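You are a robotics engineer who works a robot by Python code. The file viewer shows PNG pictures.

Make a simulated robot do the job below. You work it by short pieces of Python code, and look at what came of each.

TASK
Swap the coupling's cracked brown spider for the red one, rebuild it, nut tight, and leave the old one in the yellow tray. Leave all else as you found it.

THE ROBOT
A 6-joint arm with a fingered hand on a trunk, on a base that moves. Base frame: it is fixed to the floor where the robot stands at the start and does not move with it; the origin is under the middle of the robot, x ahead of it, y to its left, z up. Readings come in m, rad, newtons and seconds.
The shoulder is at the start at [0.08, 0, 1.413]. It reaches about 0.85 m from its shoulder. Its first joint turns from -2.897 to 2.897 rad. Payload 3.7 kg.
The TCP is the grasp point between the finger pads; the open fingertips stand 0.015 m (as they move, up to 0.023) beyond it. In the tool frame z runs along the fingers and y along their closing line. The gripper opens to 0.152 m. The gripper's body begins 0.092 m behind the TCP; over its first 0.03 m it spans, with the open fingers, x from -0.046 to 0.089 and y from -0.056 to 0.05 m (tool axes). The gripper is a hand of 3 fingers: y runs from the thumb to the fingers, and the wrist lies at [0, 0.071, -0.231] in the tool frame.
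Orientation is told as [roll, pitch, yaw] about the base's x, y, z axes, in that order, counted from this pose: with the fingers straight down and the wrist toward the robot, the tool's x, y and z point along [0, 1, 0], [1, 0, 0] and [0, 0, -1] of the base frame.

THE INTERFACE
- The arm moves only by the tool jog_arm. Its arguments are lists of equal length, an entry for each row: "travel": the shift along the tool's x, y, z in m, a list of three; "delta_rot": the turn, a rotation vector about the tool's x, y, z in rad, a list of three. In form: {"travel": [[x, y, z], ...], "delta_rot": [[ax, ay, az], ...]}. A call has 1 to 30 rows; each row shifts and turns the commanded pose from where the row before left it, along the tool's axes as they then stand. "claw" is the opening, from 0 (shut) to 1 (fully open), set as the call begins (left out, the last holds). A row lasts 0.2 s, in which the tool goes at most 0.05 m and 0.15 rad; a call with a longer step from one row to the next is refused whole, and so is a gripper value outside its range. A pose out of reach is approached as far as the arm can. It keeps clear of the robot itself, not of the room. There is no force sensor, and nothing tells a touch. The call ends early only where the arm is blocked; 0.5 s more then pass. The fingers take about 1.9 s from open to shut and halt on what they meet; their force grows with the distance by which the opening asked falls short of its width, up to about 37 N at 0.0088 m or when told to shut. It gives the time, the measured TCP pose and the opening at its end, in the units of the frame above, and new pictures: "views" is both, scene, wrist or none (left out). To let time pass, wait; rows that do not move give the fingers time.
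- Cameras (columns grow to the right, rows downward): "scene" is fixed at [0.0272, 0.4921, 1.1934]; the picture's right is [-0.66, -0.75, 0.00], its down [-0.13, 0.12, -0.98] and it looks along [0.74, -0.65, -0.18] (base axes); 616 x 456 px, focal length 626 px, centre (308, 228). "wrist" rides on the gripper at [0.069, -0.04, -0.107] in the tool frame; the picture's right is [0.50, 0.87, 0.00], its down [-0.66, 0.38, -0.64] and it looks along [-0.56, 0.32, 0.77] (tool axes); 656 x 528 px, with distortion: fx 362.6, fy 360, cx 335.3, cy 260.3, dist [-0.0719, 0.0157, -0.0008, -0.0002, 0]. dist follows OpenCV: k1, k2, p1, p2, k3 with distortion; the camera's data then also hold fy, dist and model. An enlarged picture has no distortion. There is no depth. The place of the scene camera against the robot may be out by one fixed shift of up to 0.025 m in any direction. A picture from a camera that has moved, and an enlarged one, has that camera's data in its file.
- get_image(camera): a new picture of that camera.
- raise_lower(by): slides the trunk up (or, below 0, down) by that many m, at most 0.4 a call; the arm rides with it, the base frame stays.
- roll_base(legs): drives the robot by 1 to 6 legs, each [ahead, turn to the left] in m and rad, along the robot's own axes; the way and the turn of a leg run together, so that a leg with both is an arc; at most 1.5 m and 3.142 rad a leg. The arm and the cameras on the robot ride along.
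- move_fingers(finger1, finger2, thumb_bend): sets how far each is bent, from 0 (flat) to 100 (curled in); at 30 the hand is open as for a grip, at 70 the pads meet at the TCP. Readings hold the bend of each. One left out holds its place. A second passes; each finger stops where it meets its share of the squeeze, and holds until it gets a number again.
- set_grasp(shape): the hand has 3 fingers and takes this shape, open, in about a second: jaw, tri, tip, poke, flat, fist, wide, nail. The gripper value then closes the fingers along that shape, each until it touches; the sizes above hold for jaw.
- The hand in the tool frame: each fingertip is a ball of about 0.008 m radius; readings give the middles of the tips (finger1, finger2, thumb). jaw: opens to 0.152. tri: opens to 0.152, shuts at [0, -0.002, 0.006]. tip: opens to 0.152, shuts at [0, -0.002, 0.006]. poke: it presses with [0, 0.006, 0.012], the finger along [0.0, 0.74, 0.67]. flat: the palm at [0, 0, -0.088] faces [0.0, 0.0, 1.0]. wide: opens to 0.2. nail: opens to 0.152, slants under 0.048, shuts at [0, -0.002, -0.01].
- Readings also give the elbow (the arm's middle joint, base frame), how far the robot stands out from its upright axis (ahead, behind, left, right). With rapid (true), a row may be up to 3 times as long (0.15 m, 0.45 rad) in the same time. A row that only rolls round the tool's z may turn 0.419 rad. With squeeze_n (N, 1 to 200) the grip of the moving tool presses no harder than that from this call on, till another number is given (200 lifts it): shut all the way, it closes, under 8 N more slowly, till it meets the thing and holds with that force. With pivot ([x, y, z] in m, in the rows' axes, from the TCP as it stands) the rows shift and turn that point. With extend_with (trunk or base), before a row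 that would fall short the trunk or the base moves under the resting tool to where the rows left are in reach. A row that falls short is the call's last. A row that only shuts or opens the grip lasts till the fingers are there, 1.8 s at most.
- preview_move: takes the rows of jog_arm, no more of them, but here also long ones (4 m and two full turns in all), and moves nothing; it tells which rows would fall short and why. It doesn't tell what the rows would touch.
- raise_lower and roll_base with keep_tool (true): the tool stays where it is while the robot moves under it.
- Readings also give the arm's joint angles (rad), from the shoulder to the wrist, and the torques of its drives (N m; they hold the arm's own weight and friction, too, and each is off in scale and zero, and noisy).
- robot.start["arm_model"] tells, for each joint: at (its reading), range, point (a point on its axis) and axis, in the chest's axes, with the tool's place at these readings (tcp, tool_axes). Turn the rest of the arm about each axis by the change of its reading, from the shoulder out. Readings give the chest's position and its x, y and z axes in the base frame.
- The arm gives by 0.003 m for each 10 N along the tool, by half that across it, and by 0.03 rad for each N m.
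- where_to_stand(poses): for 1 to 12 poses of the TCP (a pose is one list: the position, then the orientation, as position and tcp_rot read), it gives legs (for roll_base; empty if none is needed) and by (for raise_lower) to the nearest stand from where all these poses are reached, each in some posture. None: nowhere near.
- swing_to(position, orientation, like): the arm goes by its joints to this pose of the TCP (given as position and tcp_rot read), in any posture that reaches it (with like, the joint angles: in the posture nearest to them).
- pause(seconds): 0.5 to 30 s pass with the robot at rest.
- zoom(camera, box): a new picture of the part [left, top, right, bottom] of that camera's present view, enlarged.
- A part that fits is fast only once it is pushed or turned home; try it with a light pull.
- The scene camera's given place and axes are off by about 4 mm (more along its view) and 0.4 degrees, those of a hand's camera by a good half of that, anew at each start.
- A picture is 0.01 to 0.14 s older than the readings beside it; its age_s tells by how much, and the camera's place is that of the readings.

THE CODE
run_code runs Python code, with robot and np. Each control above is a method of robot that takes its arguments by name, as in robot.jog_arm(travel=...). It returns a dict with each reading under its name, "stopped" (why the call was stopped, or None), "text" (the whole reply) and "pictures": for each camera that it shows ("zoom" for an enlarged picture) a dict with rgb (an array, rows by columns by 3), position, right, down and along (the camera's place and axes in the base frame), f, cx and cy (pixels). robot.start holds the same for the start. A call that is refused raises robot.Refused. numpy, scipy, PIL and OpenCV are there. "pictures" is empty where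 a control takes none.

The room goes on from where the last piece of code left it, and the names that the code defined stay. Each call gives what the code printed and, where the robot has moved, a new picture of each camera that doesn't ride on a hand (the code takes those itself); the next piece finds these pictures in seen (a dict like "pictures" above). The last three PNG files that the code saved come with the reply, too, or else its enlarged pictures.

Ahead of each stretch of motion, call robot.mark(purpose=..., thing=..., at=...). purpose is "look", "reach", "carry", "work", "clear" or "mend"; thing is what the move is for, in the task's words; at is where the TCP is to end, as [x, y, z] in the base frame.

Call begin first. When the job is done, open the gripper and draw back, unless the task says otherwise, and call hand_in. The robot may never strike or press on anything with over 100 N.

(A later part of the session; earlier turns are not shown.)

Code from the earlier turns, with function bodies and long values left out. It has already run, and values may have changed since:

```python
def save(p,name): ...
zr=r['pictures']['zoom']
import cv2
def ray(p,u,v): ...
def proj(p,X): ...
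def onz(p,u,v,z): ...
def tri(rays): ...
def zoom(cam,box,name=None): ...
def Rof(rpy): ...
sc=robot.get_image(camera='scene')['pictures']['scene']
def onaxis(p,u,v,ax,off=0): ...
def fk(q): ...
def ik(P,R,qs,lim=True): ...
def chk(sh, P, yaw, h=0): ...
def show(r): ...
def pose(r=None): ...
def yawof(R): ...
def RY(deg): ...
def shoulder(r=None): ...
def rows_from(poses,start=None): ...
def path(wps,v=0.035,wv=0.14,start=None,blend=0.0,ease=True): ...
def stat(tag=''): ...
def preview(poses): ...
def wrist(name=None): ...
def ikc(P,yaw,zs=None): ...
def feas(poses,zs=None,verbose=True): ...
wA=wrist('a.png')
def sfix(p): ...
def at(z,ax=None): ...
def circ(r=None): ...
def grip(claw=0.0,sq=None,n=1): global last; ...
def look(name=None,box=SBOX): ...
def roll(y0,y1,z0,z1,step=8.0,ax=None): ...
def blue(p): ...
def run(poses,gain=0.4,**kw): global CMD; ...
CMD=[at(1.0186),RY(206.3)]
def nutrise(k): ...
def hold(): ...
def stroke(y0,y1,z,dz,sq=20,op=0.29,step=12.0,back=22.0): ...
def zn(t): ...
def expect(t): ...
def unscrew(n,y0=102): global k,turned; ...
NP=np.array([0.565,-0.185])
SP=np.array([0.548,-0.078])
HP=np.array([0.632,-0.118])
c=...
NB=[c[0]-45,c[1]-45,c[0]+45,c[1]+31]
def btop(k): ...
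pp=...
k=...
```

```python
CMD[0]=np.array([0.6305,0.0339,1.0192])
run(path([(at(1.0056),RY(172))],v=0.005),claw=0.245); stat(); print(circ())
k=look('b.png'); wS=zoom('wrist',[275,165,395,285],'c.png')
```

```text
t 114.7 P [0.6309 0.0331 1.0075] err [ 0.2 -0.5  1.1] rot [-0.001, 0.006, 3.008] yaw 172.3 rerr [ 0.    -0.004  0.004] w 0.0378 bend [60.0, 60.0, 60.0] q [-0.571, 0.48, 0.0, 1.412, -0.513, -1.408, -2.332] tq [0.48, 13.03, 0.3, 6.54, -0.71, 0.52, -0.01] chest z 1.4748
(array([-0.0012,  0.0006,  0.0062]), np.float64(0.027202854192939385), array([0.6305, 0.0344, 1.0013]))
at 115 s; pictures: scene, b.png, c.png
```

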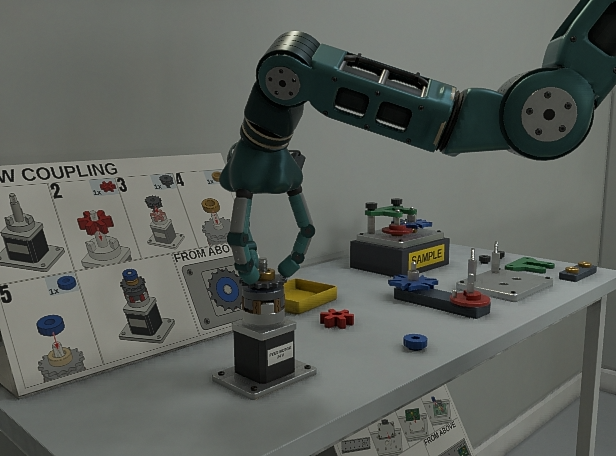

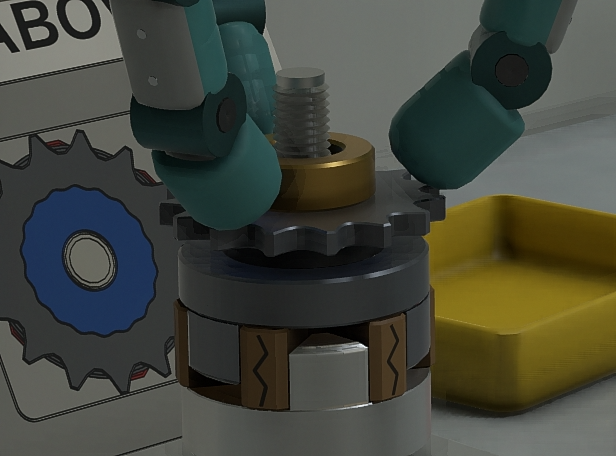

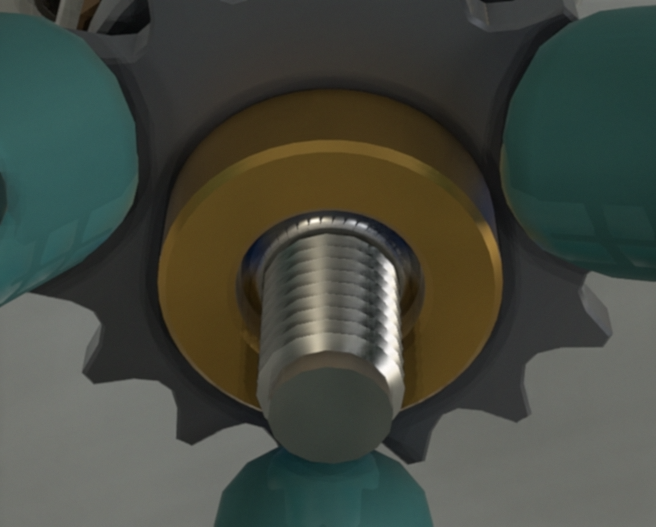

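```python
run([(CMD[0]+np.array([0,0,-0.0016]),RY(172))],gain=0.2); 
grip(0,8); stat(); print(circ())
k=look('b.png'); wS=zoom('wrist',[275,165,395,285],'c.png')
```

```text
t 116.4 P [0.6311 0.0345 1.0065] err [0.2 0.7 1.3] rot [-0.001, 0.001, 3.0] yaw 171.9 rerr [ 0.001 -0.001 -0.001] w 0.0264 bend [64.0, 63.0, 63.0] q [-0.572, 0.482, 0.0, 1.405, -0.518, -1.408, -2.321] tq [0.51, 12.69, 0.2, 6.28, -0.73, 0.62, -0.02] chest z 1.4748
(array([-0.0005,  0.0012,  0.0057]), np.float64(0.020942204397117022), array([0.6299, 0.0352, 1.0008]))
at 116 s; pictures: scene, b.png, c.png
```

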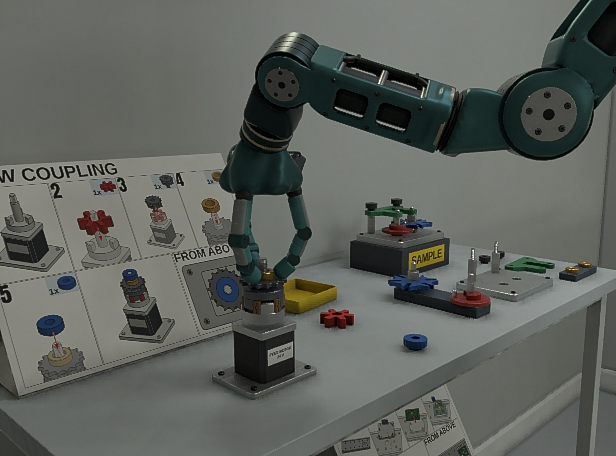

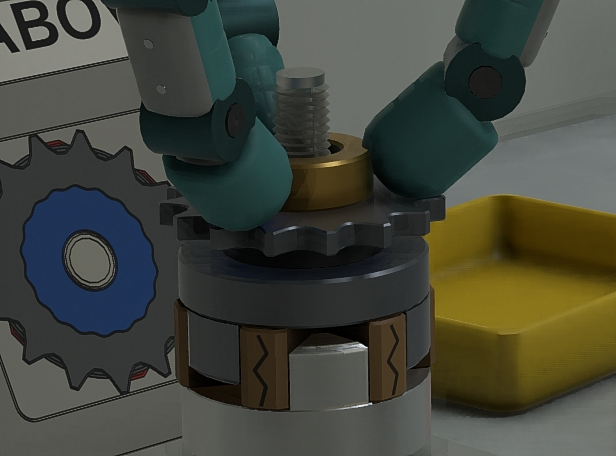

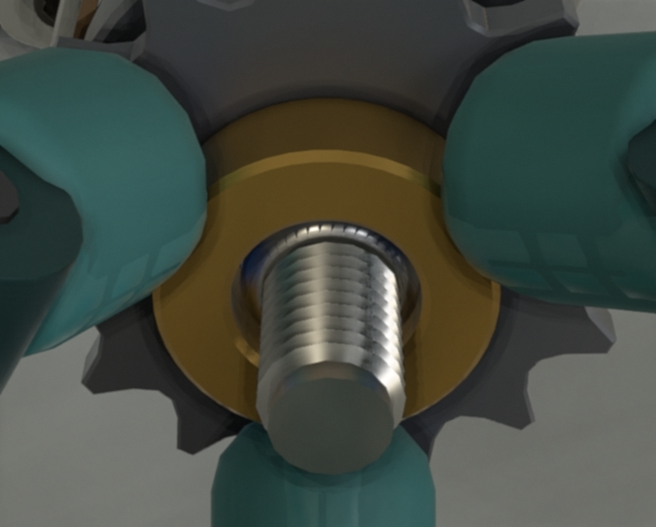

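```python
robot.mark(purpose='carry',thing='spacer',at=at(0.876,SP).tolist())
run(path([(at(1.018),RY(172))],v=0.006)); stat(); print(circ())
k=look('b.png'); wS2=zoom('wrist',[275,165,395,285],'c.png')
```

```text
t 117.4 P [0.6302 0.0337 1.0187] err [-0.2 -0.2  0.4] rot [-0.001, 0.001, 2.997] yaw 171.7 rerr [ 0.001 -0.001 -0.003] w 0.0266 bend [64.0, 63.0, 63.0] q [-0.574, 0.487, 0.0, 1.449, -0.517, -1.452, -2.342] tq [0.53, 14.28, 0.01, 6.0, -0.69, 0.47, -0.09] chest z 1.4748
(array([-0.0005,  0.0012,  0.0057]), np.float64(0.020942204397117022), array([0.629 , 0.0344, 1.013 ]))
at 117 s; pictures: scene, b.png, c.png
```

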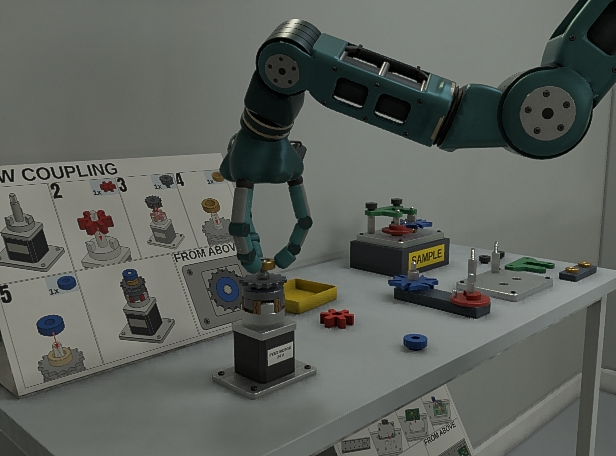

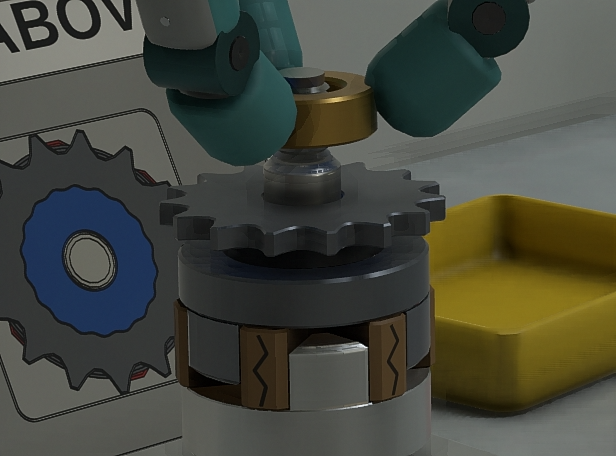

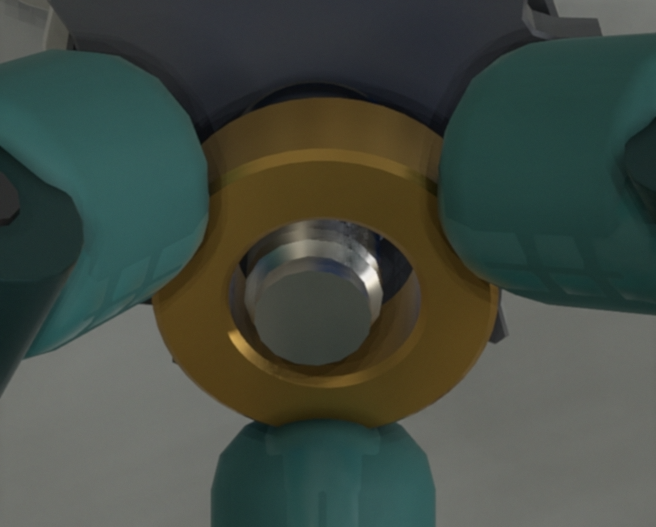

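```python
pp=path([(at(1.05),RY(172))],v=0.012,ease=False)[:-1]
pp+=path([(at(1.052),RY(172)),(np.array([0.575,-0.045,1.04]),RY(170)),(at(0.96,SP),RY(168)),(at(0.884,SP),RY(168))],v=0.03,blend=0.012,start=list(pp[-1]),ease=False)
pp+=path([(at(0.877,SP),RY(168))],v=0.004,start=list(pp[-1]))
print(np.array([p[0] for p in pp]))
if feas(pp):
    run(pp); stat()
    c=proj(sfix(sc),at(0.875,SP))[0]; SB2=[c[0]-45,c[1]-45,c[0]+45,c[1]+31]
    k=look('a.png',SB2); wS3=zoom('wrist',[275,165,395,285],'c.png')
```

```text
[[ 0.6305  0.0339  1.0289]
 [ 0.6305  0.034   1.0394]
 [ 0.6181  0.0162  1.0493]
 [ 0.601  -0.0081  1.0456]
 [ 0.5839 -0.0324  1.0419]
 [ 0.5701 -0.0509  1.0256]
 [ 0.5612 -0.0618  0.9992]
 [ 0.5523 -0.0728  0.9727]
 [ 0.548  -0.078   0.944 ]
 [ 0.548  -0.078   0.914 ]
 [ 0.548  -0.078   0.884 ]
 [ 0.548  -0.078   0.8805]
 [ 0.548  -0.078   0.877 ]]
rows 13 min j6 -1.631 min j7 -2.469 min j4 1.47 bad []
 t 120.5 P [ 0.5485 -0.0781  0.8802] err [ 0.3 -0.1  1.9] rot [0.001, -0.007, 2.932] yaw 168.0 rerr [ 0.     0.004 -0.   ] w 0.0266 bend [64.0, 63.0, 63.0] q [-0.487, 0.061, 0.0, 1.541, -0.548, -1.161, -2.19] tq [0.38, 6.94, 0.42, 6.46, -0.71, 0.55, -0.02] chest z 1.4748
at 120 s; pictures: scene, a.png, c.png
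```

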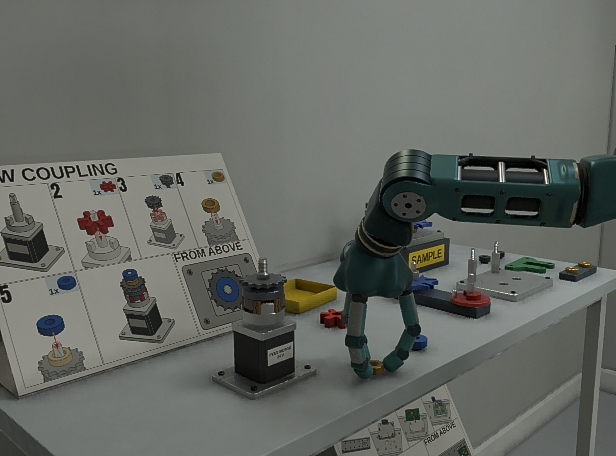

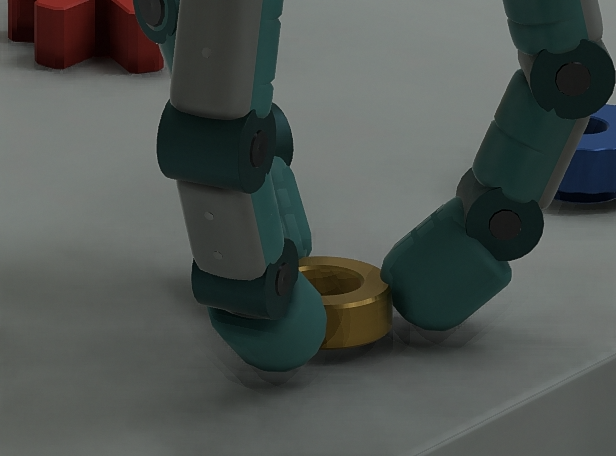

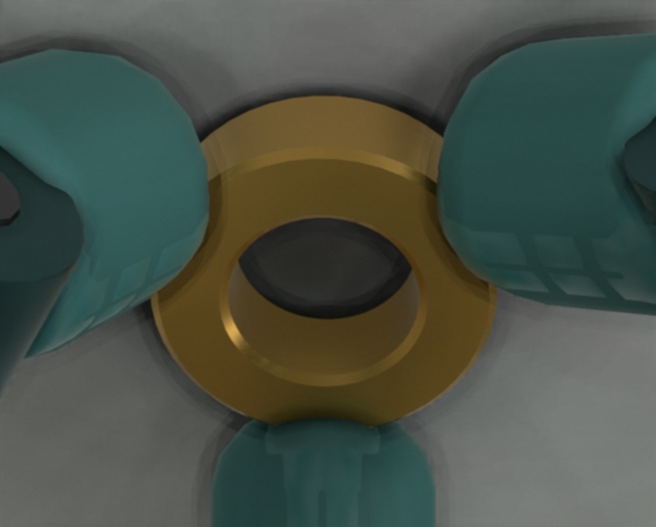

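```python
def gold(p):
    a=p['rgb'].astype(int); return (a[...,0]>a[...,2]+25)&(a[...,1]>a[...,2]+12)
def gtop(k):
    m=gold(k)[200:400,330:380]; ys=np.where(m.sum(1)>8)[0]; return ys.min()+200,ys.max()+200
print(gtop(k),CMD[0])
run(path([(at(0.8738,SP),RY(168))],v=0.0025)); stat()
k=look('a.png',SB2); print(gtop(k))
```

```text
(np.int64(257), np.int64(347)) [ 0.5482 -0.078   0.8783]
 t 121.1 P [ 0.5469 -0.0766  0.8755] err [-0.7  0.8  1. ] rot [0.001, -0.005, 2.934] yaw 168.1 rerr [0.    0.003 0.001] w 0.0266 bend [64.0, 63.0, 63.0] q [-0.489, 0.063, 0.0, 1.527, -0.553, -1.15, -2.182] tq [0.44, 7.31, 0.03, 6.08, -0.59, 0.29, 0.06] chest z 1.4749
(np.int64(268), np.int64(360))
at 121 s; pictures: scene, a.png
```

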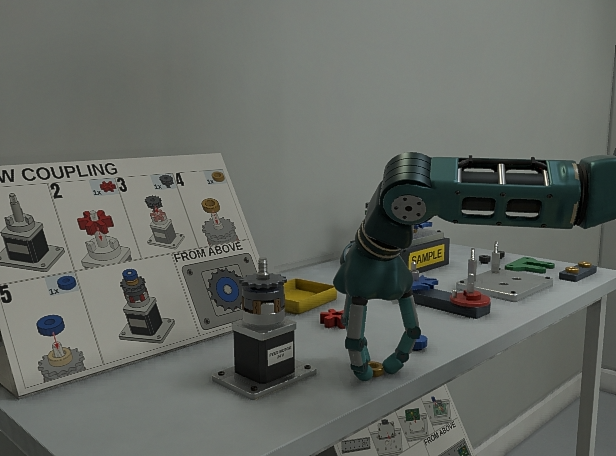

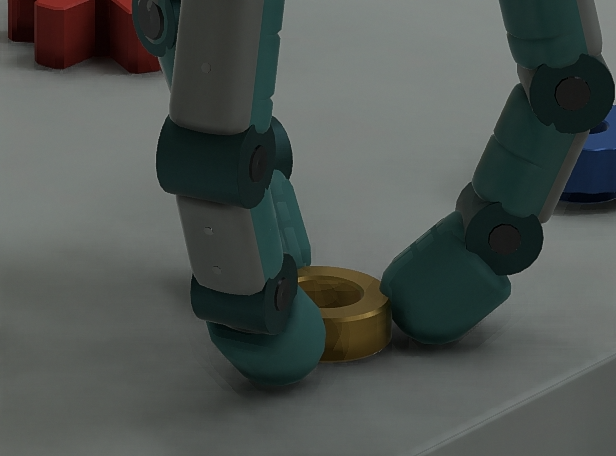

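```python
robot.mark(purpose='clear',thing='spacer',at=at(0.93,SP).tolist())
grip(0.29); stat()
wSP=zoom('wrist',[275,165,395,285],'a.png'); PS=pose()[0].copy()
robot.mark(purpose='reach',thing='sprocket hub',at=at(0.9925).tolist())
pp=path([(at(0.90,SP),RY(168))],v=0.015,ease=False)
run(pp+path([(at(0.96,SP),RY(166)),(np.array([0.562,-0.06,1.045]),RY(163)),(at(1.047),RY(158)),(at(1.022),RY(156))],v=0.035,blend=0.018,start=list(pp[-1])),claw=0.5); stat()
k=look('b.png'); wH=zoom('wrist',[240,125,420,275],'c.png')
```

```text
t 122.8 P [ 0.5467 -0.0778  0.8737] err [-0.9 -0.4 -0.8] rot [0.001, -0.005, 2.934] yaw 168.1 rerr [0.    0.003 0.001] w 0.0432 bend [64.0, 63.0, 59.0] q [-0.489, 0.061, 0.0, 1.524, -0.555, -1.145, -2.178] tq [0.92, 7.57, 0.27, 5.26, -0.83, 0.47, -0.05] chest z 1.4748
 t 125.5 P [0.6287 0.0341 1.0219] err [-1.1  0.1 -0.1] rot [0.001, 0.001, 2.723] yaw 156.0 rerr [-0.001 -0.     0.   ] w 0.0764 bend [50.0, 50.0, 50.0] q [-0.6, 0.538, 0.0, 1.365, -0.635, -1.581, -2.089] tq [0.26, 13.91, 0.19, 6.03, -0.81, 0.48, 0.0] chest z 1.4748
at 126 s; pictures: scene, a.png, b.png, c.png
```

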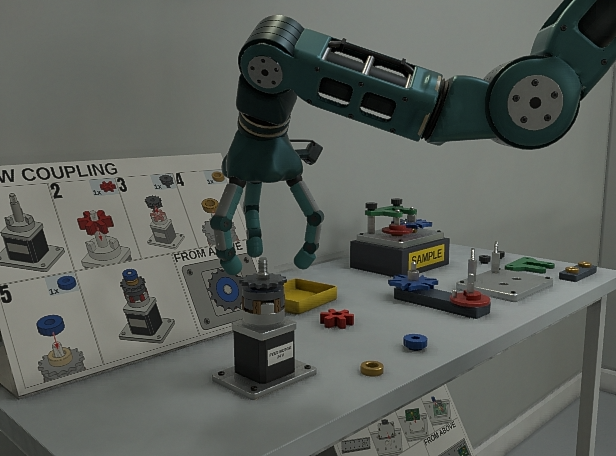

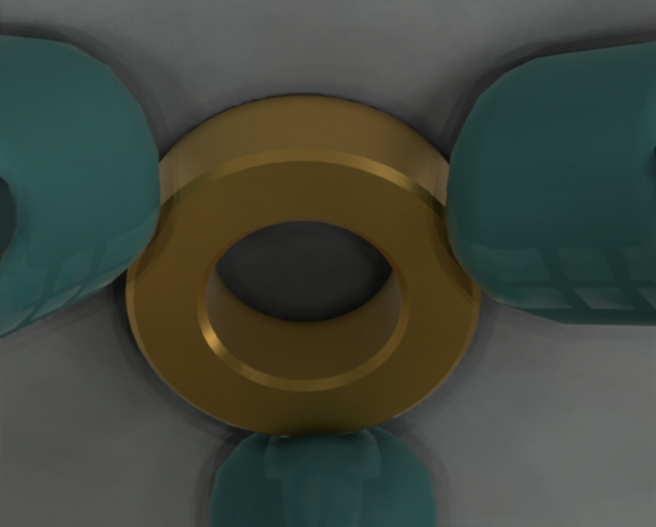

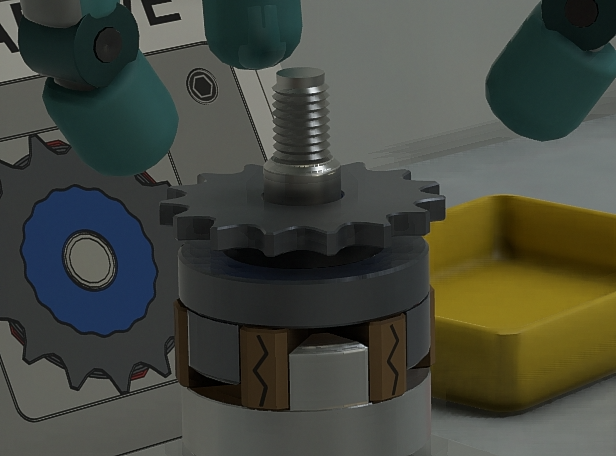

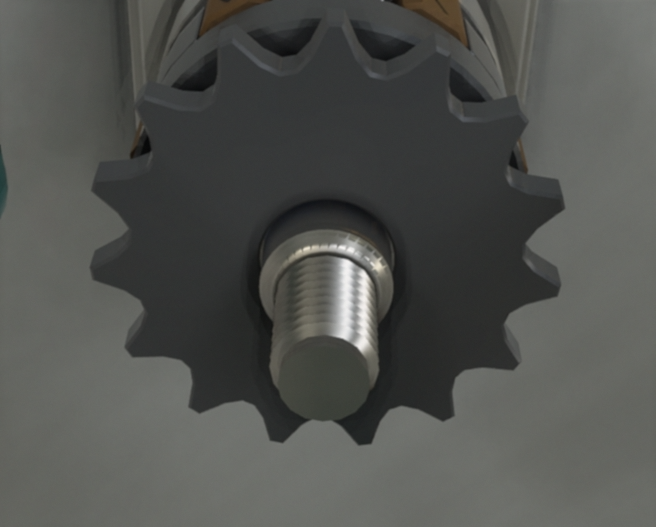

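```python
T15=[(335,25),(440,52),(521,118),(563,203),(559,290),(517,365),(449,418),(365,443),(278,441),(195,410),(129,352),(92,273),(94,186),(140,103),(226,43)]
X=np.array([onz(wH,u,v,0.9925) for u,v in T15]); c=X.mean(0); d=X-c
az=np.degrees(np.arctan2(d[:,1],d[:,0])); ph=np.degrees(np.angle(np.exp(1j*np.radians(az*15)).mean()))/15
print(c,np.linalg.norm(d,axis=1).round(4),ph, 'gap yaw',[(ph+12+24*i) for i in (5,6,7)])
print('shaft top',onz(wH,323,377,1.0178))
yh=min([(ph+12+24*i)-60 for i in range(5,12)],key=lambda y:abs(y-156)); print(yh)
run(path([(at(0.9925),RY(yh))],v=0.012)); stat()
grip(0,15); stat(); print(circ())
k=look('b.png'); wH1=zoom('wrist',[240,150,420,300],'c.png')
```

```text
[0.6302 0.0325 0.9925] [0.0292 0.0291 0.029  0.0293 0.0294 0.0293 0.0293 0.0291 0.0292 0.0293
 0.0293 0.0293 0.0293 0.0292 0.0292] 9.764475372387057 gap yaw [np.float64(141.76447537238707), np.float64(165.76447537238707), np.float64(189.76447537238707)]
shaft top [0.6303 0.0321 1.0178]
153.76447537238707
 t 126.5 P [0.6317 0.0343 0.9917] err [ 0.7  0.2 -0.5] rot [0.0, 0.001, 2.682] yaw 153.7 rerr [-0.    -0.001 -0.001] w 0.0764 bend [50.0, 50.0, 50.0] q [-0.597, 0.539, 0.0, 1.25, -0.646, -1.51, -1.991] tq [0.9, 13.44, 0.45, 6.39, -0.78, 0.32, 0.09] chest z 1.4748
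 t 128.0 P [0.6316 0.0339 0.9913] err [ 0.6 -0.2 -0.9] rot [-0.001, 0.002, 2.685] yaw 153.8 rerr [ 0.    -0.002  0.002] w 0.0523 bend [56.0, 56.0, 57.0] q [-0.597, 0.538, 0.0, 1.25, -0.646, -1.508, -1.991] tq [-0.11, 14.64, -0.09, 6.29, -0.82, 0.46, 0.02] chest z 1.4748
(array([-0.0004,  0.0022,  0.0059]), np.float64(0.03407356108081661), array([0.6299, 0.0352, 0.9854]))
at 128 s; pictures: scene, b.png, c.png
```

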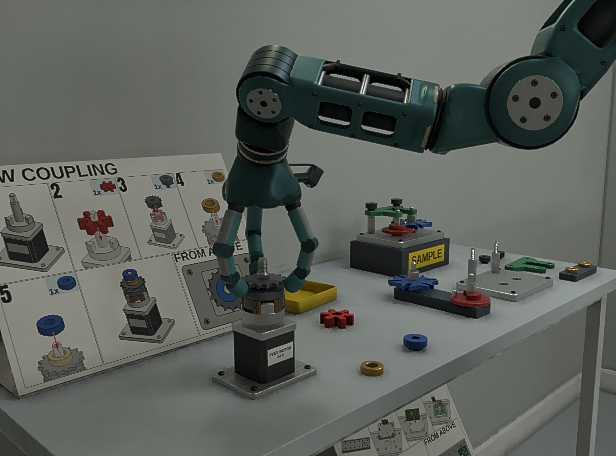

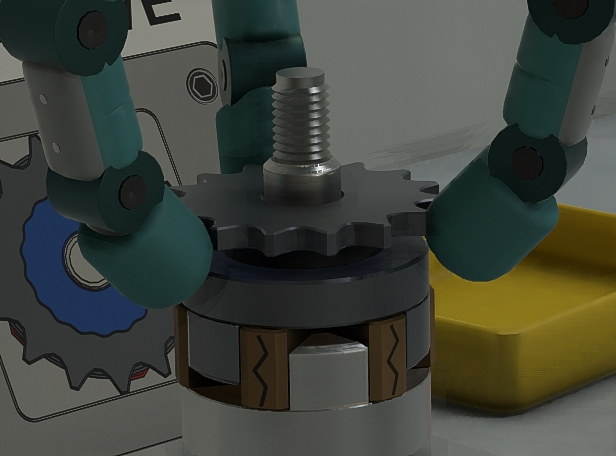

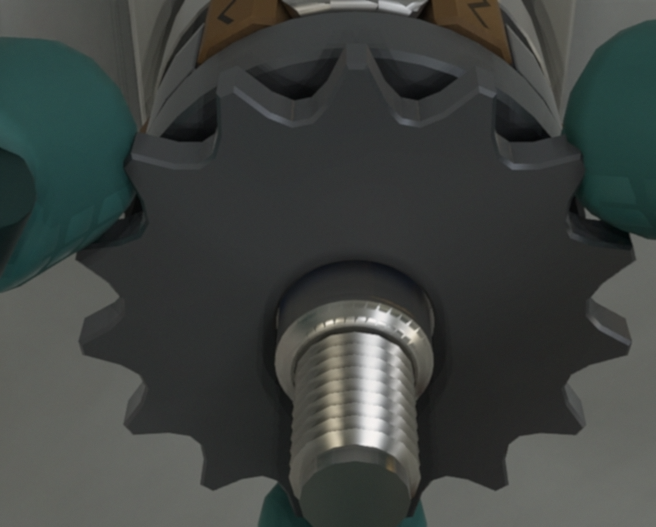

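```python
robot.mark(purpose='carry',thing='sprocket hub',at=at(0.897,HP).tolist())
HG=CMD[0].copy(); print(HG)
run(path([(HG+[0,0,0.022],RY(yh))],v=0.006)); stat(); print(circ())
k=look('b.png'); wH2=zoom('wrist',[240,150,420,300],'c.png')
```

```text
[0.631  0.0341 0.9922]
 t 129.3 P [0.6315 0.0345 1.0131] err [ 0.3  0.2 -0.6] rot [0.0, 0.002, 2.682] yaw 153.7 rerr [-0.001 -0.001 -0.001] w 0.0522 bend [56.0, 56.0, 57.0] q [-0.599, 0.55, 0.0, 1.318, -0.646, -1.574, -2.039] tq [-0.97, 17.11, 0.12, 7.13, -0.38, 0.84, 0.1] chest z 1.4757
(array([0.0001, 0.0018, 0.0055]), np.float64(0.03375153389353157), array([0.6298, 0.0352, 1.0076]))
at 129 s; pictures: scene, b.png, c.png
```

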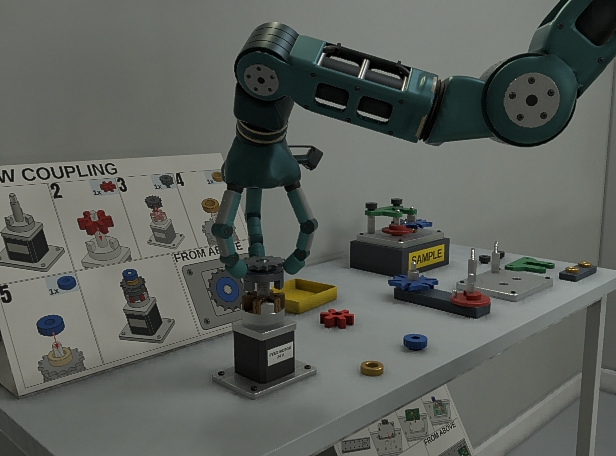

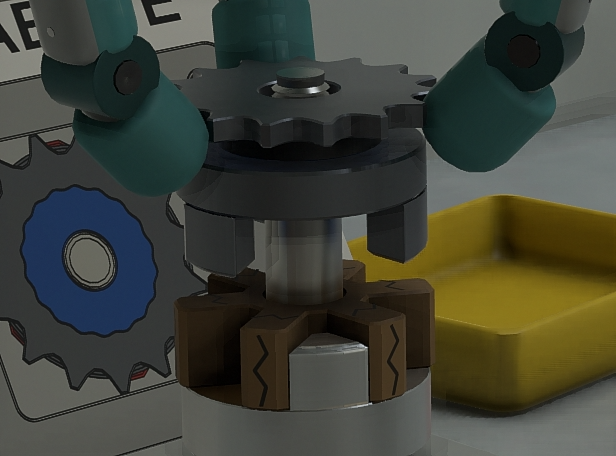

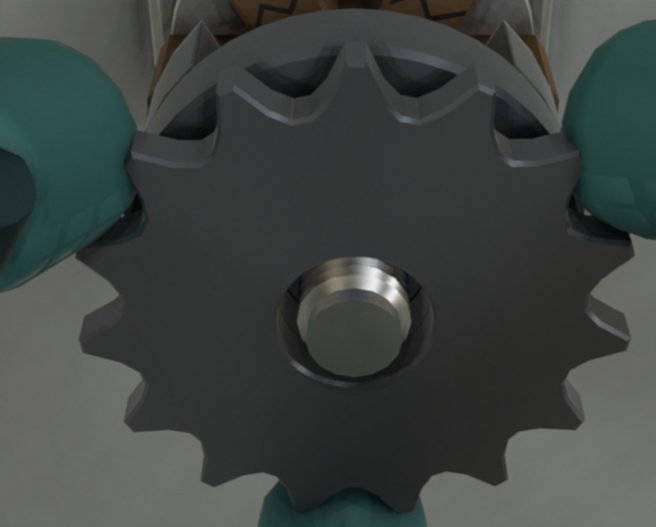

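```python
pp=path([(np.r_[HG[:2],1.062],RY(yh))],v=0.014,ease=False)
pp+=path([(np.r_[HG[:2],1.070],RY(yh)),(np.array([0.632,-0.06,1.062]),RY(yh)),(at(1.0,HP),RY(yh)),(at(0.908,HP),RY(yh))],v=0.03,blend=0.012,start=list(pp[-1]),ease=False)
pp+=path([(at(0.899,HP),RY(yh))],v=0.005,start=list(pp[-1]))
print(np.array([p[0] for p in pp]))
if feas(pp):
    run(pp); stat()
    c=proj(sfix(sc),at(0.885,HP))[0]; HB=[c[0]-50,c[1]-42,c[0]+50,c[1]+34]
    k=look('a.png',HB); kh0=k; wH3=zoom('wrist',[240,150,420,300],'c.png')
```

```text
[[ 0.6312  0.0342  1.0258]
 [ 0.6311  0.0342  1.0379]
 [ 0.6311  0.0342  1.0499]
 [ 0.631   0.0341  1.062 ]
 [ 0.6313  0.0117  1.0681]
 [ 0.6315 -0.0156  1.0658]
 [ 0.6318 -0.0429  1.0635]
 [ 0.632  -0.0677  1.0537]
 [ 0.632  -0.0864  1.0337]
 [ 0.632  -0.1052  1.0137]
 [ 0.632  -0.1179  0.9902]
 [ 0.632  -0.118   0.9628]
 [ 0.632  -0.118   0.9354]
 [ 0.632  -0.118   0.908 ]
 [ 0.632  -0.118   0.9035]
 [ 0.632  -0.118   0.899 ]]
rows 16 min j6 -1.722 min j7 -2.334 min j4 1.35 bad []
 t 133.0 P [ 0.6344 -0.1183  0.8992] err [ 1.4 -0.2  0.1] rot [0.003, 0.003, 2.684] yaw 153.8 rerr [-0.002 -0.001  0.   ] w 0.052 bend [56.0, 56.0, 57.0] q [-0.297, 0.258, 0.0, 1.354, -0.574, -1.196, -2.138] tq [0.69, 11.25, 0.11, 7.49, -0.96, 0.4, -0.11] chest z 1.4743
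at 133 s; pictures: scene, a.png, c.png
```

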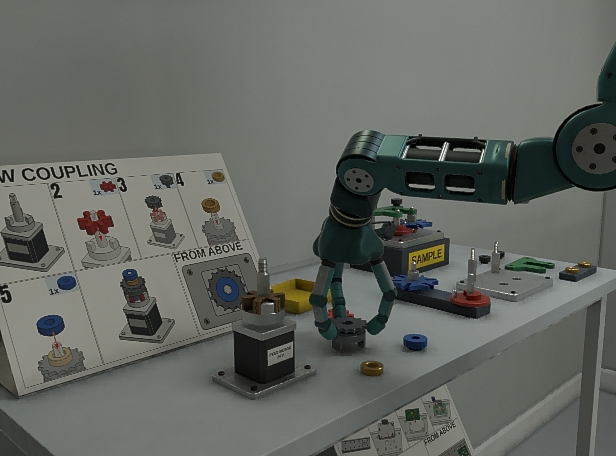

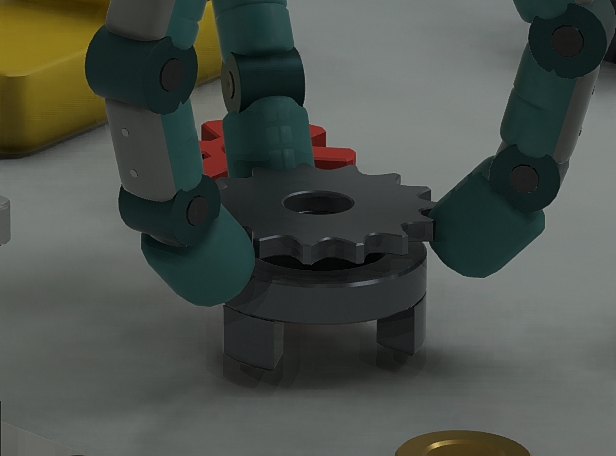

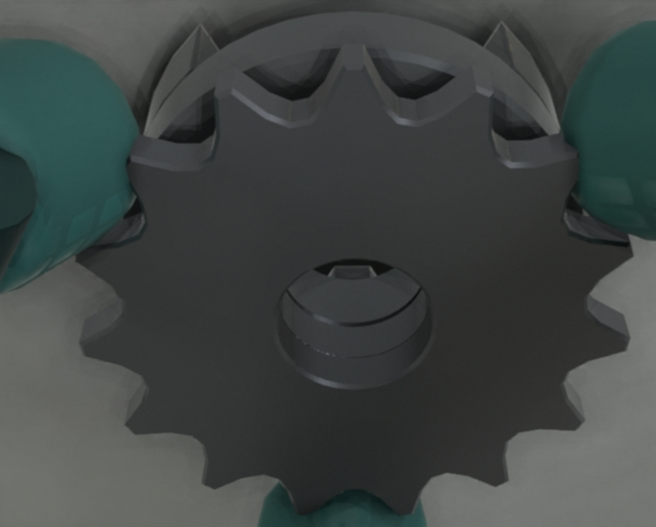

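```python
def shift(a,b,box):
    x0,y0,x1,y1=box
    A=cv2.cvtColor(a['rgb'],cv2.COLOR_RGB2GRAY).astype(np.float32);B=cv2.cvtColor(b['rgb'],cv2.COLOR_RGB2GRAY).astype(np.float32)
    r=cv2.matchTemplate(B,A[y0:y1,x0:x1],cv2.TM_CCOEFF_NORMED); _,mx,_,loc=cv2.minMaxLoc(r); return loc[0]-x0,loc[1]-y0,round(mx,2)
run([(CMD[0]+[0,0,-0.0022],RY(yh))]); stat()
k=look('a.png',HB); print(shift(kh0,k,(270,180,400,300)))
```

```text
t 133.7 P [ 0.6327 -0.1183  0.8971] err [-0.2 -0.1  0.1] rot [0.003, 0.003, 2.684] yaw 153.8 rerr [-0.002 -0.001  0.   ] w 0.052 bend [56.0, 56.0, 57.0] q [-0.298, 0.255, 0.0, 1.351, -0.576, -1.19, -2.133] tq [0.74, 11.61, 0.25, 7.09, -0.93, 0.42, 0.01] chest z 1.4743
(3, 9, 0.98)
at 134 s; pictures: scene, a.png
```

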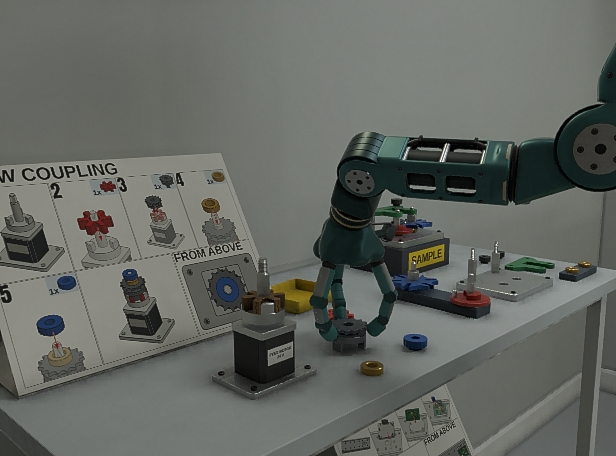

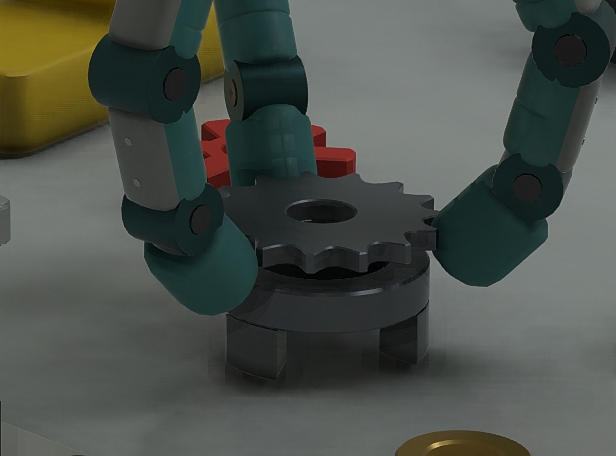

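```python
kh1=k
run([(CMD[0]+[0,0,-0.0015],RY(yh))]); stat()
k=look('a.png',HB); sh=shift(kh1,k,(270,189,400,309)); print(sh)
if sh[1]<=4:
    robot.mark(purpose='clear',thing='sprocket hub',at=at(0.95,HP).tolist())
    grip(0.48); stat(); PH=CMD[0].copy()
    k=look('a.png',HB); wHP=zoom('wrist',[240,150,420,300],'c.png')
```

```text
t 134.4 P [ 0.633  -0.1181  0.8942] err [ 0.1  0.1 -0.8] rot [0.003, 0.003, 2.684] yaw 153.8 rerr [-0.002 -0.001  0.   ] w 0.052 bend [56.0, 56.0, 57.0] q [-0.298, 0.257, 0.0, 1.342, -0.578, -1.183, -2.129] tq [0.48, 11.58, 0.1, 6.78, -0.78, 0.4, 0.02] chest z 1.4744
(-1, 5, 0.98)
at 134 s; pictures: scene, a.png
```

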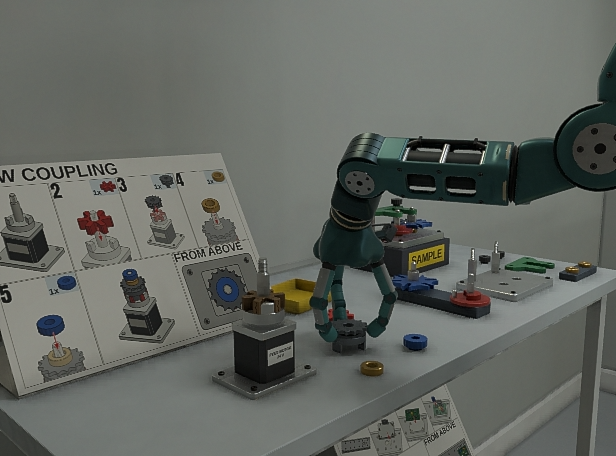

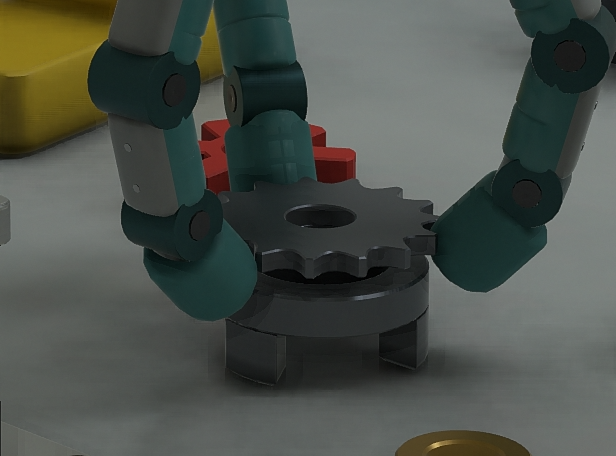

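```python
kh1=k
run([(CMD[0]+[0,0,-0.0015],RY(yh))]); stat()
k=look('a.png',HB); sh=shift(kh1,k,(270,194,400,314)); print(sh)
if sh[1]<=4:
    robot.mark(purpose='clear',thing='sprocket hub',at=at(0.95,HP).tolist())
    kh1=k
    grip(0.48); stat(); PH=CMD[0].copy()
    k=look('a.png',HB); wHP=zoom('wrist',[240,150,420,300],'c.png'); print(shift(kh1,k,(270,194,400,314)))
```

```text
t 135.1 P [ 0.633  -0.1173  0.895 ] err [0.1 0.5 0.9] rot [-0.003, -0.007, 2.684] yaw 153.8 rerr [0.003 0.003 0.   ] w 0.0522 bend [56.0, 56.0, 57.0] q [-0.297, 0.258, 0.0, 1.34, -0.569, -1.187, -2.135] tq [0.2, 9.9, 0.11, 6.7, -0.52, 0.25, -0.04] chest z 1.4743
(-1, 1, 0.99)
 t 136.4 P [ 0.6312 -0.1187  0.8944] err [-1.7 -0.9  0.3] rot [-0.003, -0.007, 2.684] yaw 153.8 rerr [0.003 0.003 0.   ] w 0.0728 bend [51.0, 51.0, 51.0] q [-0.295, 0.257, 0.0, 1.34, -0.567, -1.183, -2.135] tq [1.08, 10.15, 0.1, 6.03, -0.65, 0.4, 0.0] chest z 1.4743
(0, 0, 0.99)
at 136 s; pictures: scene, a.png, c.png
```

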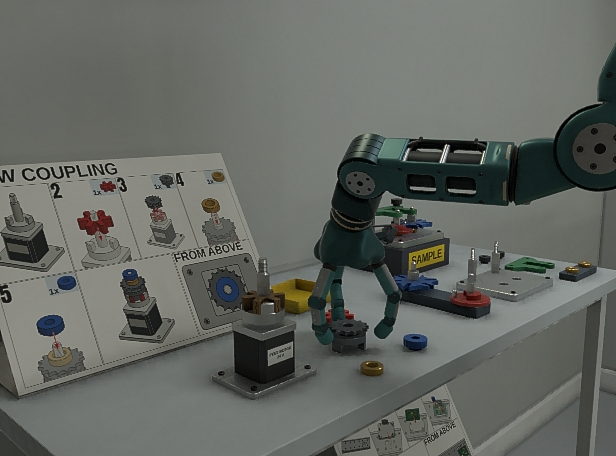

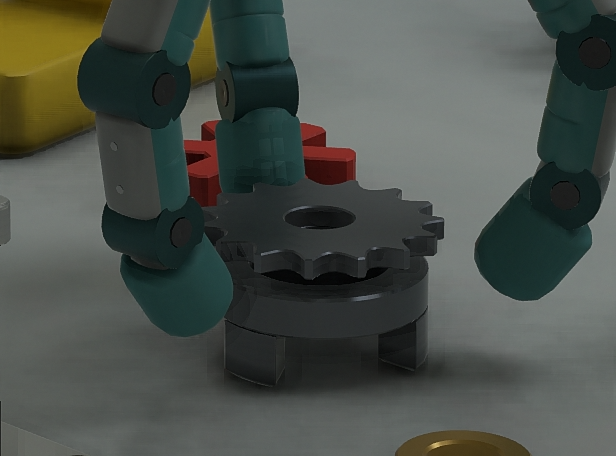

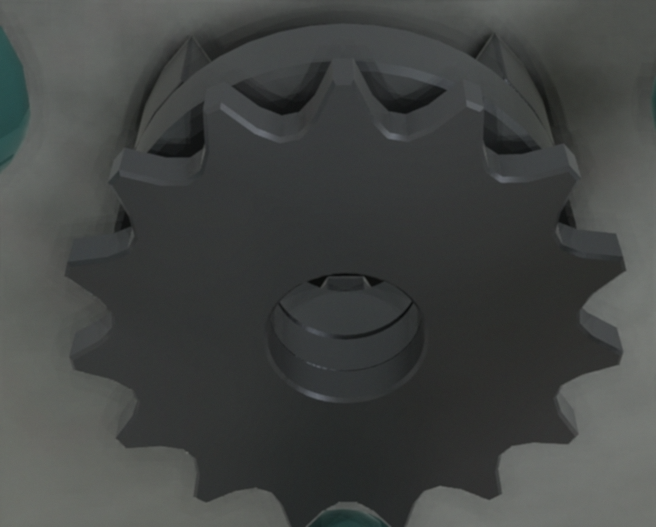

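```python
robot.mark(purpose='reach',thing='cracked brown spider',at=at(0.969).tolist())
pp=path([(at(0.93,HP),RY(yh))],v=0.02,ease=False)
pp+=path([(at(1.0,HP),RY(154)),(np.array([0.632,-0.085,1.047]),RY(155)),(at(1.048),RY(155.5)),(at(0.998),RY(155.5))],v=0.035,blend=0.018,start=list(pp[-1]))
print(np.array([p[0] for p in pp]))
run(pp,claw=0.46); stat()
k=look('b.png'); wO=zoom('wrist',[240,125,420,275],'c.png'); kO=k
```

```text
[[ 0.6325 -0.1179  0.912 ]
 [ 0.632  -0.118   0.93  ]
 [ 0.632  -0.118   0.9459]
 [ 0.632  -0.118   0.9776]
 [ 0.632  -0.1115  1.0083]
 [ 0.632  -0.0936  1.0345]
 [ 0.6318 -0.0658  1.0472]
 [ 0.6314 -0.034   1.0474]
 [ 0.631  -0.0023  1.0477]
 [ 0.6307  0.0286  1.0441]
 [ 0.6306  0.034   1.0139]
 [ 0.6306  0.034   0.998 ]]
 t 139.2 P [0.628  0.0325 0.997 ] err [-1.6 -0.9 -0.6] rot [-0.001, 0.0, 2.717] yaw 155.7 rerr [ 0.001 -0.     0.002] w 0.0706 bend [52.0, 52.0, 51.0] q [-0.597, 0.524, 0.0, 1.297, -0.634, -1.515, -2.037] tq [1.02, 13.41, 0.17, 6.4, -0.72, 0.41, -0.07] chest z 1.4743
at 139 s; pictures: scene, b.png, c.png
```

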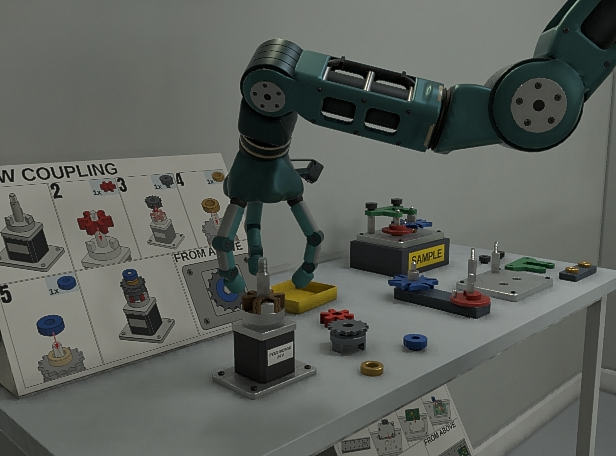

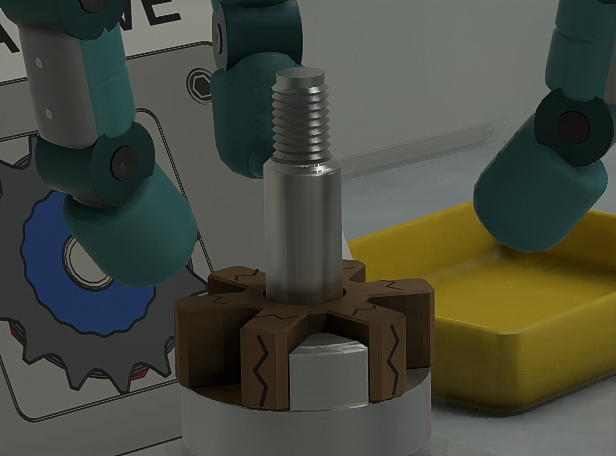

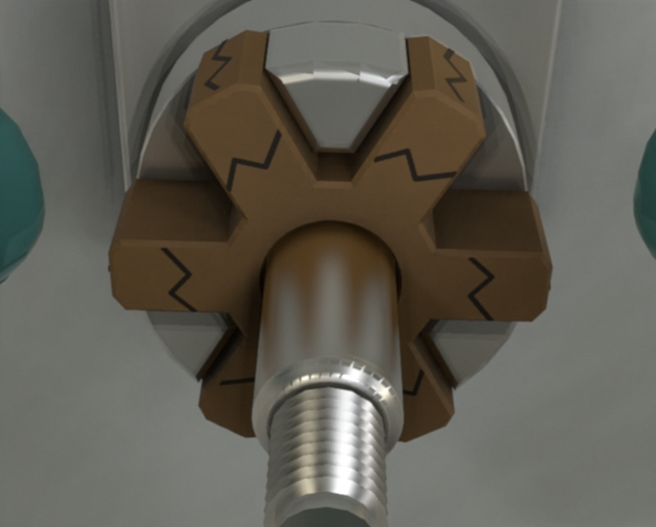

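```python
zs=0.9695
L=onz(wO,113,275,zs);Rr=onz(wO,548,286,zs); d=L-Rr; a=np.degrees(np.arctan2(d[1],d[0])); print(a,(L+Rr)/2,np.linalg.norm(d))
e=onz(wO,225,242,zs)-onz(wO,120,240,zs); e2=onz(wO,540,253,zs)-onz(wO,438,250,zs); print(np.degrees(np.arctan2(e[1],e[0])),np.degrees(np.arctan2(e2[1],e2[0])))
ysp=(a+150)%360; print('yaw',ysp)
run(path([(at(0.9698),RY(ysp))],v=0.012)); stat()
k=look('a.png')
grip(0,12); stat(); print(circ())
k=look('b.png'); wO1=zoom('wrist',[240,150,420,300],'c.png')
```

```text
4.062794091649667 [0.6303 0.0344 0.9695] 0.05405841746638186
-175.50076156493841 -176.17510816942027
yaw 154.06279409164966
 t 140.3 P [0.6292 0.034  0.9691] err [-0.8  0.  -0.4] rot [-0.001, 0.0, 2.689] yaw 154.1 rerr [ 0.001 -0.     0.   ] w 0.0706 bend [52.0, 52.0, 51.0] q [-0.599, 0.527, 0.0, 1.189, -0.646, -1.447, -1.951] tq [0.32, 13.06, 0.17, 5.96, -0.85, 0.27, 0.0] chest z 1.4743
 t 142.0 P [0.6295 0.0343 0.9693] err [-0.5  0.3 -0.2] rot [-0.003, 0.0, 2.689] yaw 154.1 rerr [ 0.002 -0.001  0.   ] w 0.031 bend [62.0, 61.0, 61.0] q [-0.599, 0.527, 0.0, 1.189, -0.646, -1.447, -1.95] tq [0.91, 12.82, -0.13, 5.0, -0.85, -0.15, -0.17] chest z 1.4755
(array([-0.0004, -0.0011,  0.0062]), np.float64(0.024127702872664362), array([0.6306, 0.0342, 0.9631]))
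at 142 s; pictures: scene, a.png, b.png, c.png
```

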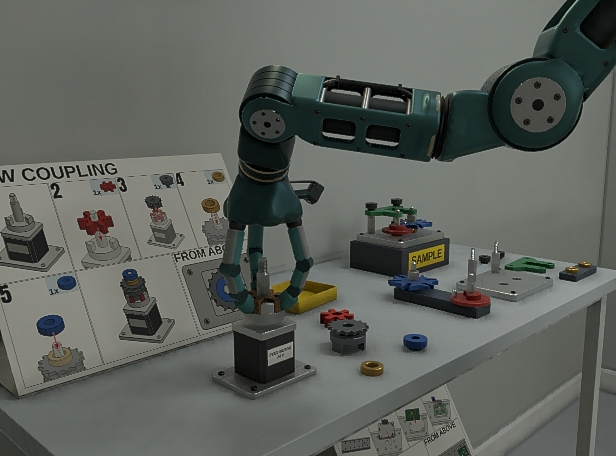

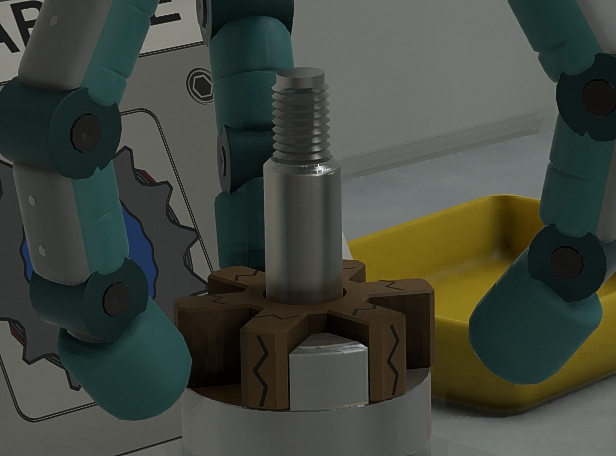

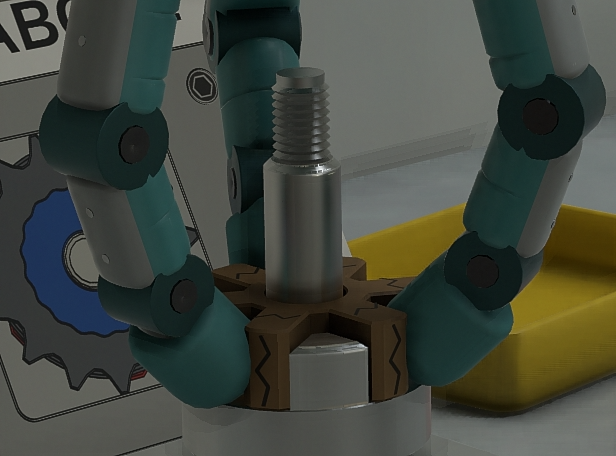

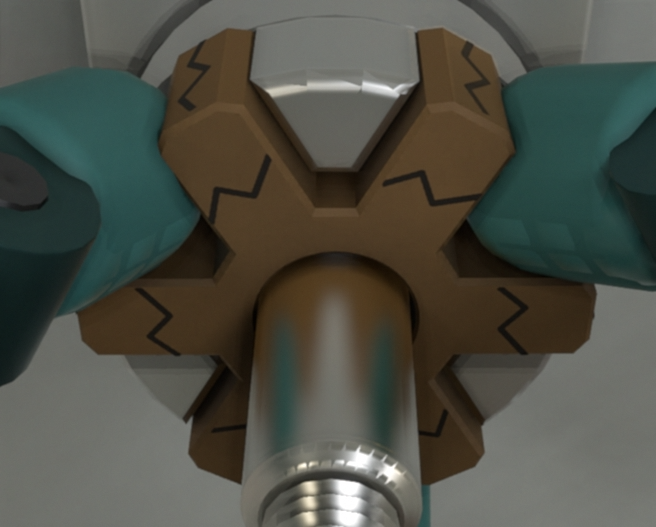

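```python
robot.mark(purpose='carry',thing='cracked brown spider',at=[0.85,-0.21,0.88])
OG=CMD[0].copy()
run(path([(np.r_[OG[:2],0.985],RY(ysp))],v=0.005)); stat()
k=look('a.png'); wO2=zoom('wrist',[240,150,420,300],'b.png')
zrf=sfix(zr)
for n,(u,v),z in [('near b',(142,305),.8625),('right b',(381,208),.8625)]:
    p_=onz(zrf,u,v,z); print(n,p_)
pn=onz(zrf,142,305,.8625); print('top near',onaxis(zrf,142,222,pn[:2]))
for n,(u,v) in [('near t',(142,222)),('right t',(378,130)),('far t',(130,83))]: print(n,onz(zrf,u,v,0.8835))
print([onz(wA,u,v,0.8835) for u,v in [(25,10),(148,135),(101,180)]])
```

```text
t 143.4 P [0.6314 0.0348 0.9866] err [0.8 0.5 1. ] rot [-0.001, -0.002, 2.691] yaw 154.2 rerr [0.001 0.001 0.001] w 0.0282 bend [64.0, 64.0, 63.0] q [-0.595, 0.532, 0.0, 1.243, -0.641, -1.494, -1.99] tq [2.39, 14.71, 0.13, 6.7, -1.77, 0.4, -0.06] chest z 1.4755
near b [ 0.7864 -0.157   0.8625]
right b [ 0.8092 -0.2696  0.8625]
top near [ 0.7864 -0.157   0.8861]
near t [ 0.7928 -0.1625  0.8835]
right t [ 0.8175 -0.2761  0.8835]
far t [ 0.908  -0.2557  0.8835]
[array([ 0.8012, -0.2669,  0.8835]), array([ 0.7808, -0.1624,  0.8835]), array([ 0.848 , -0.1466,  0.8835])]
at 143 s; pictures: scene, a.png, b.png
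```

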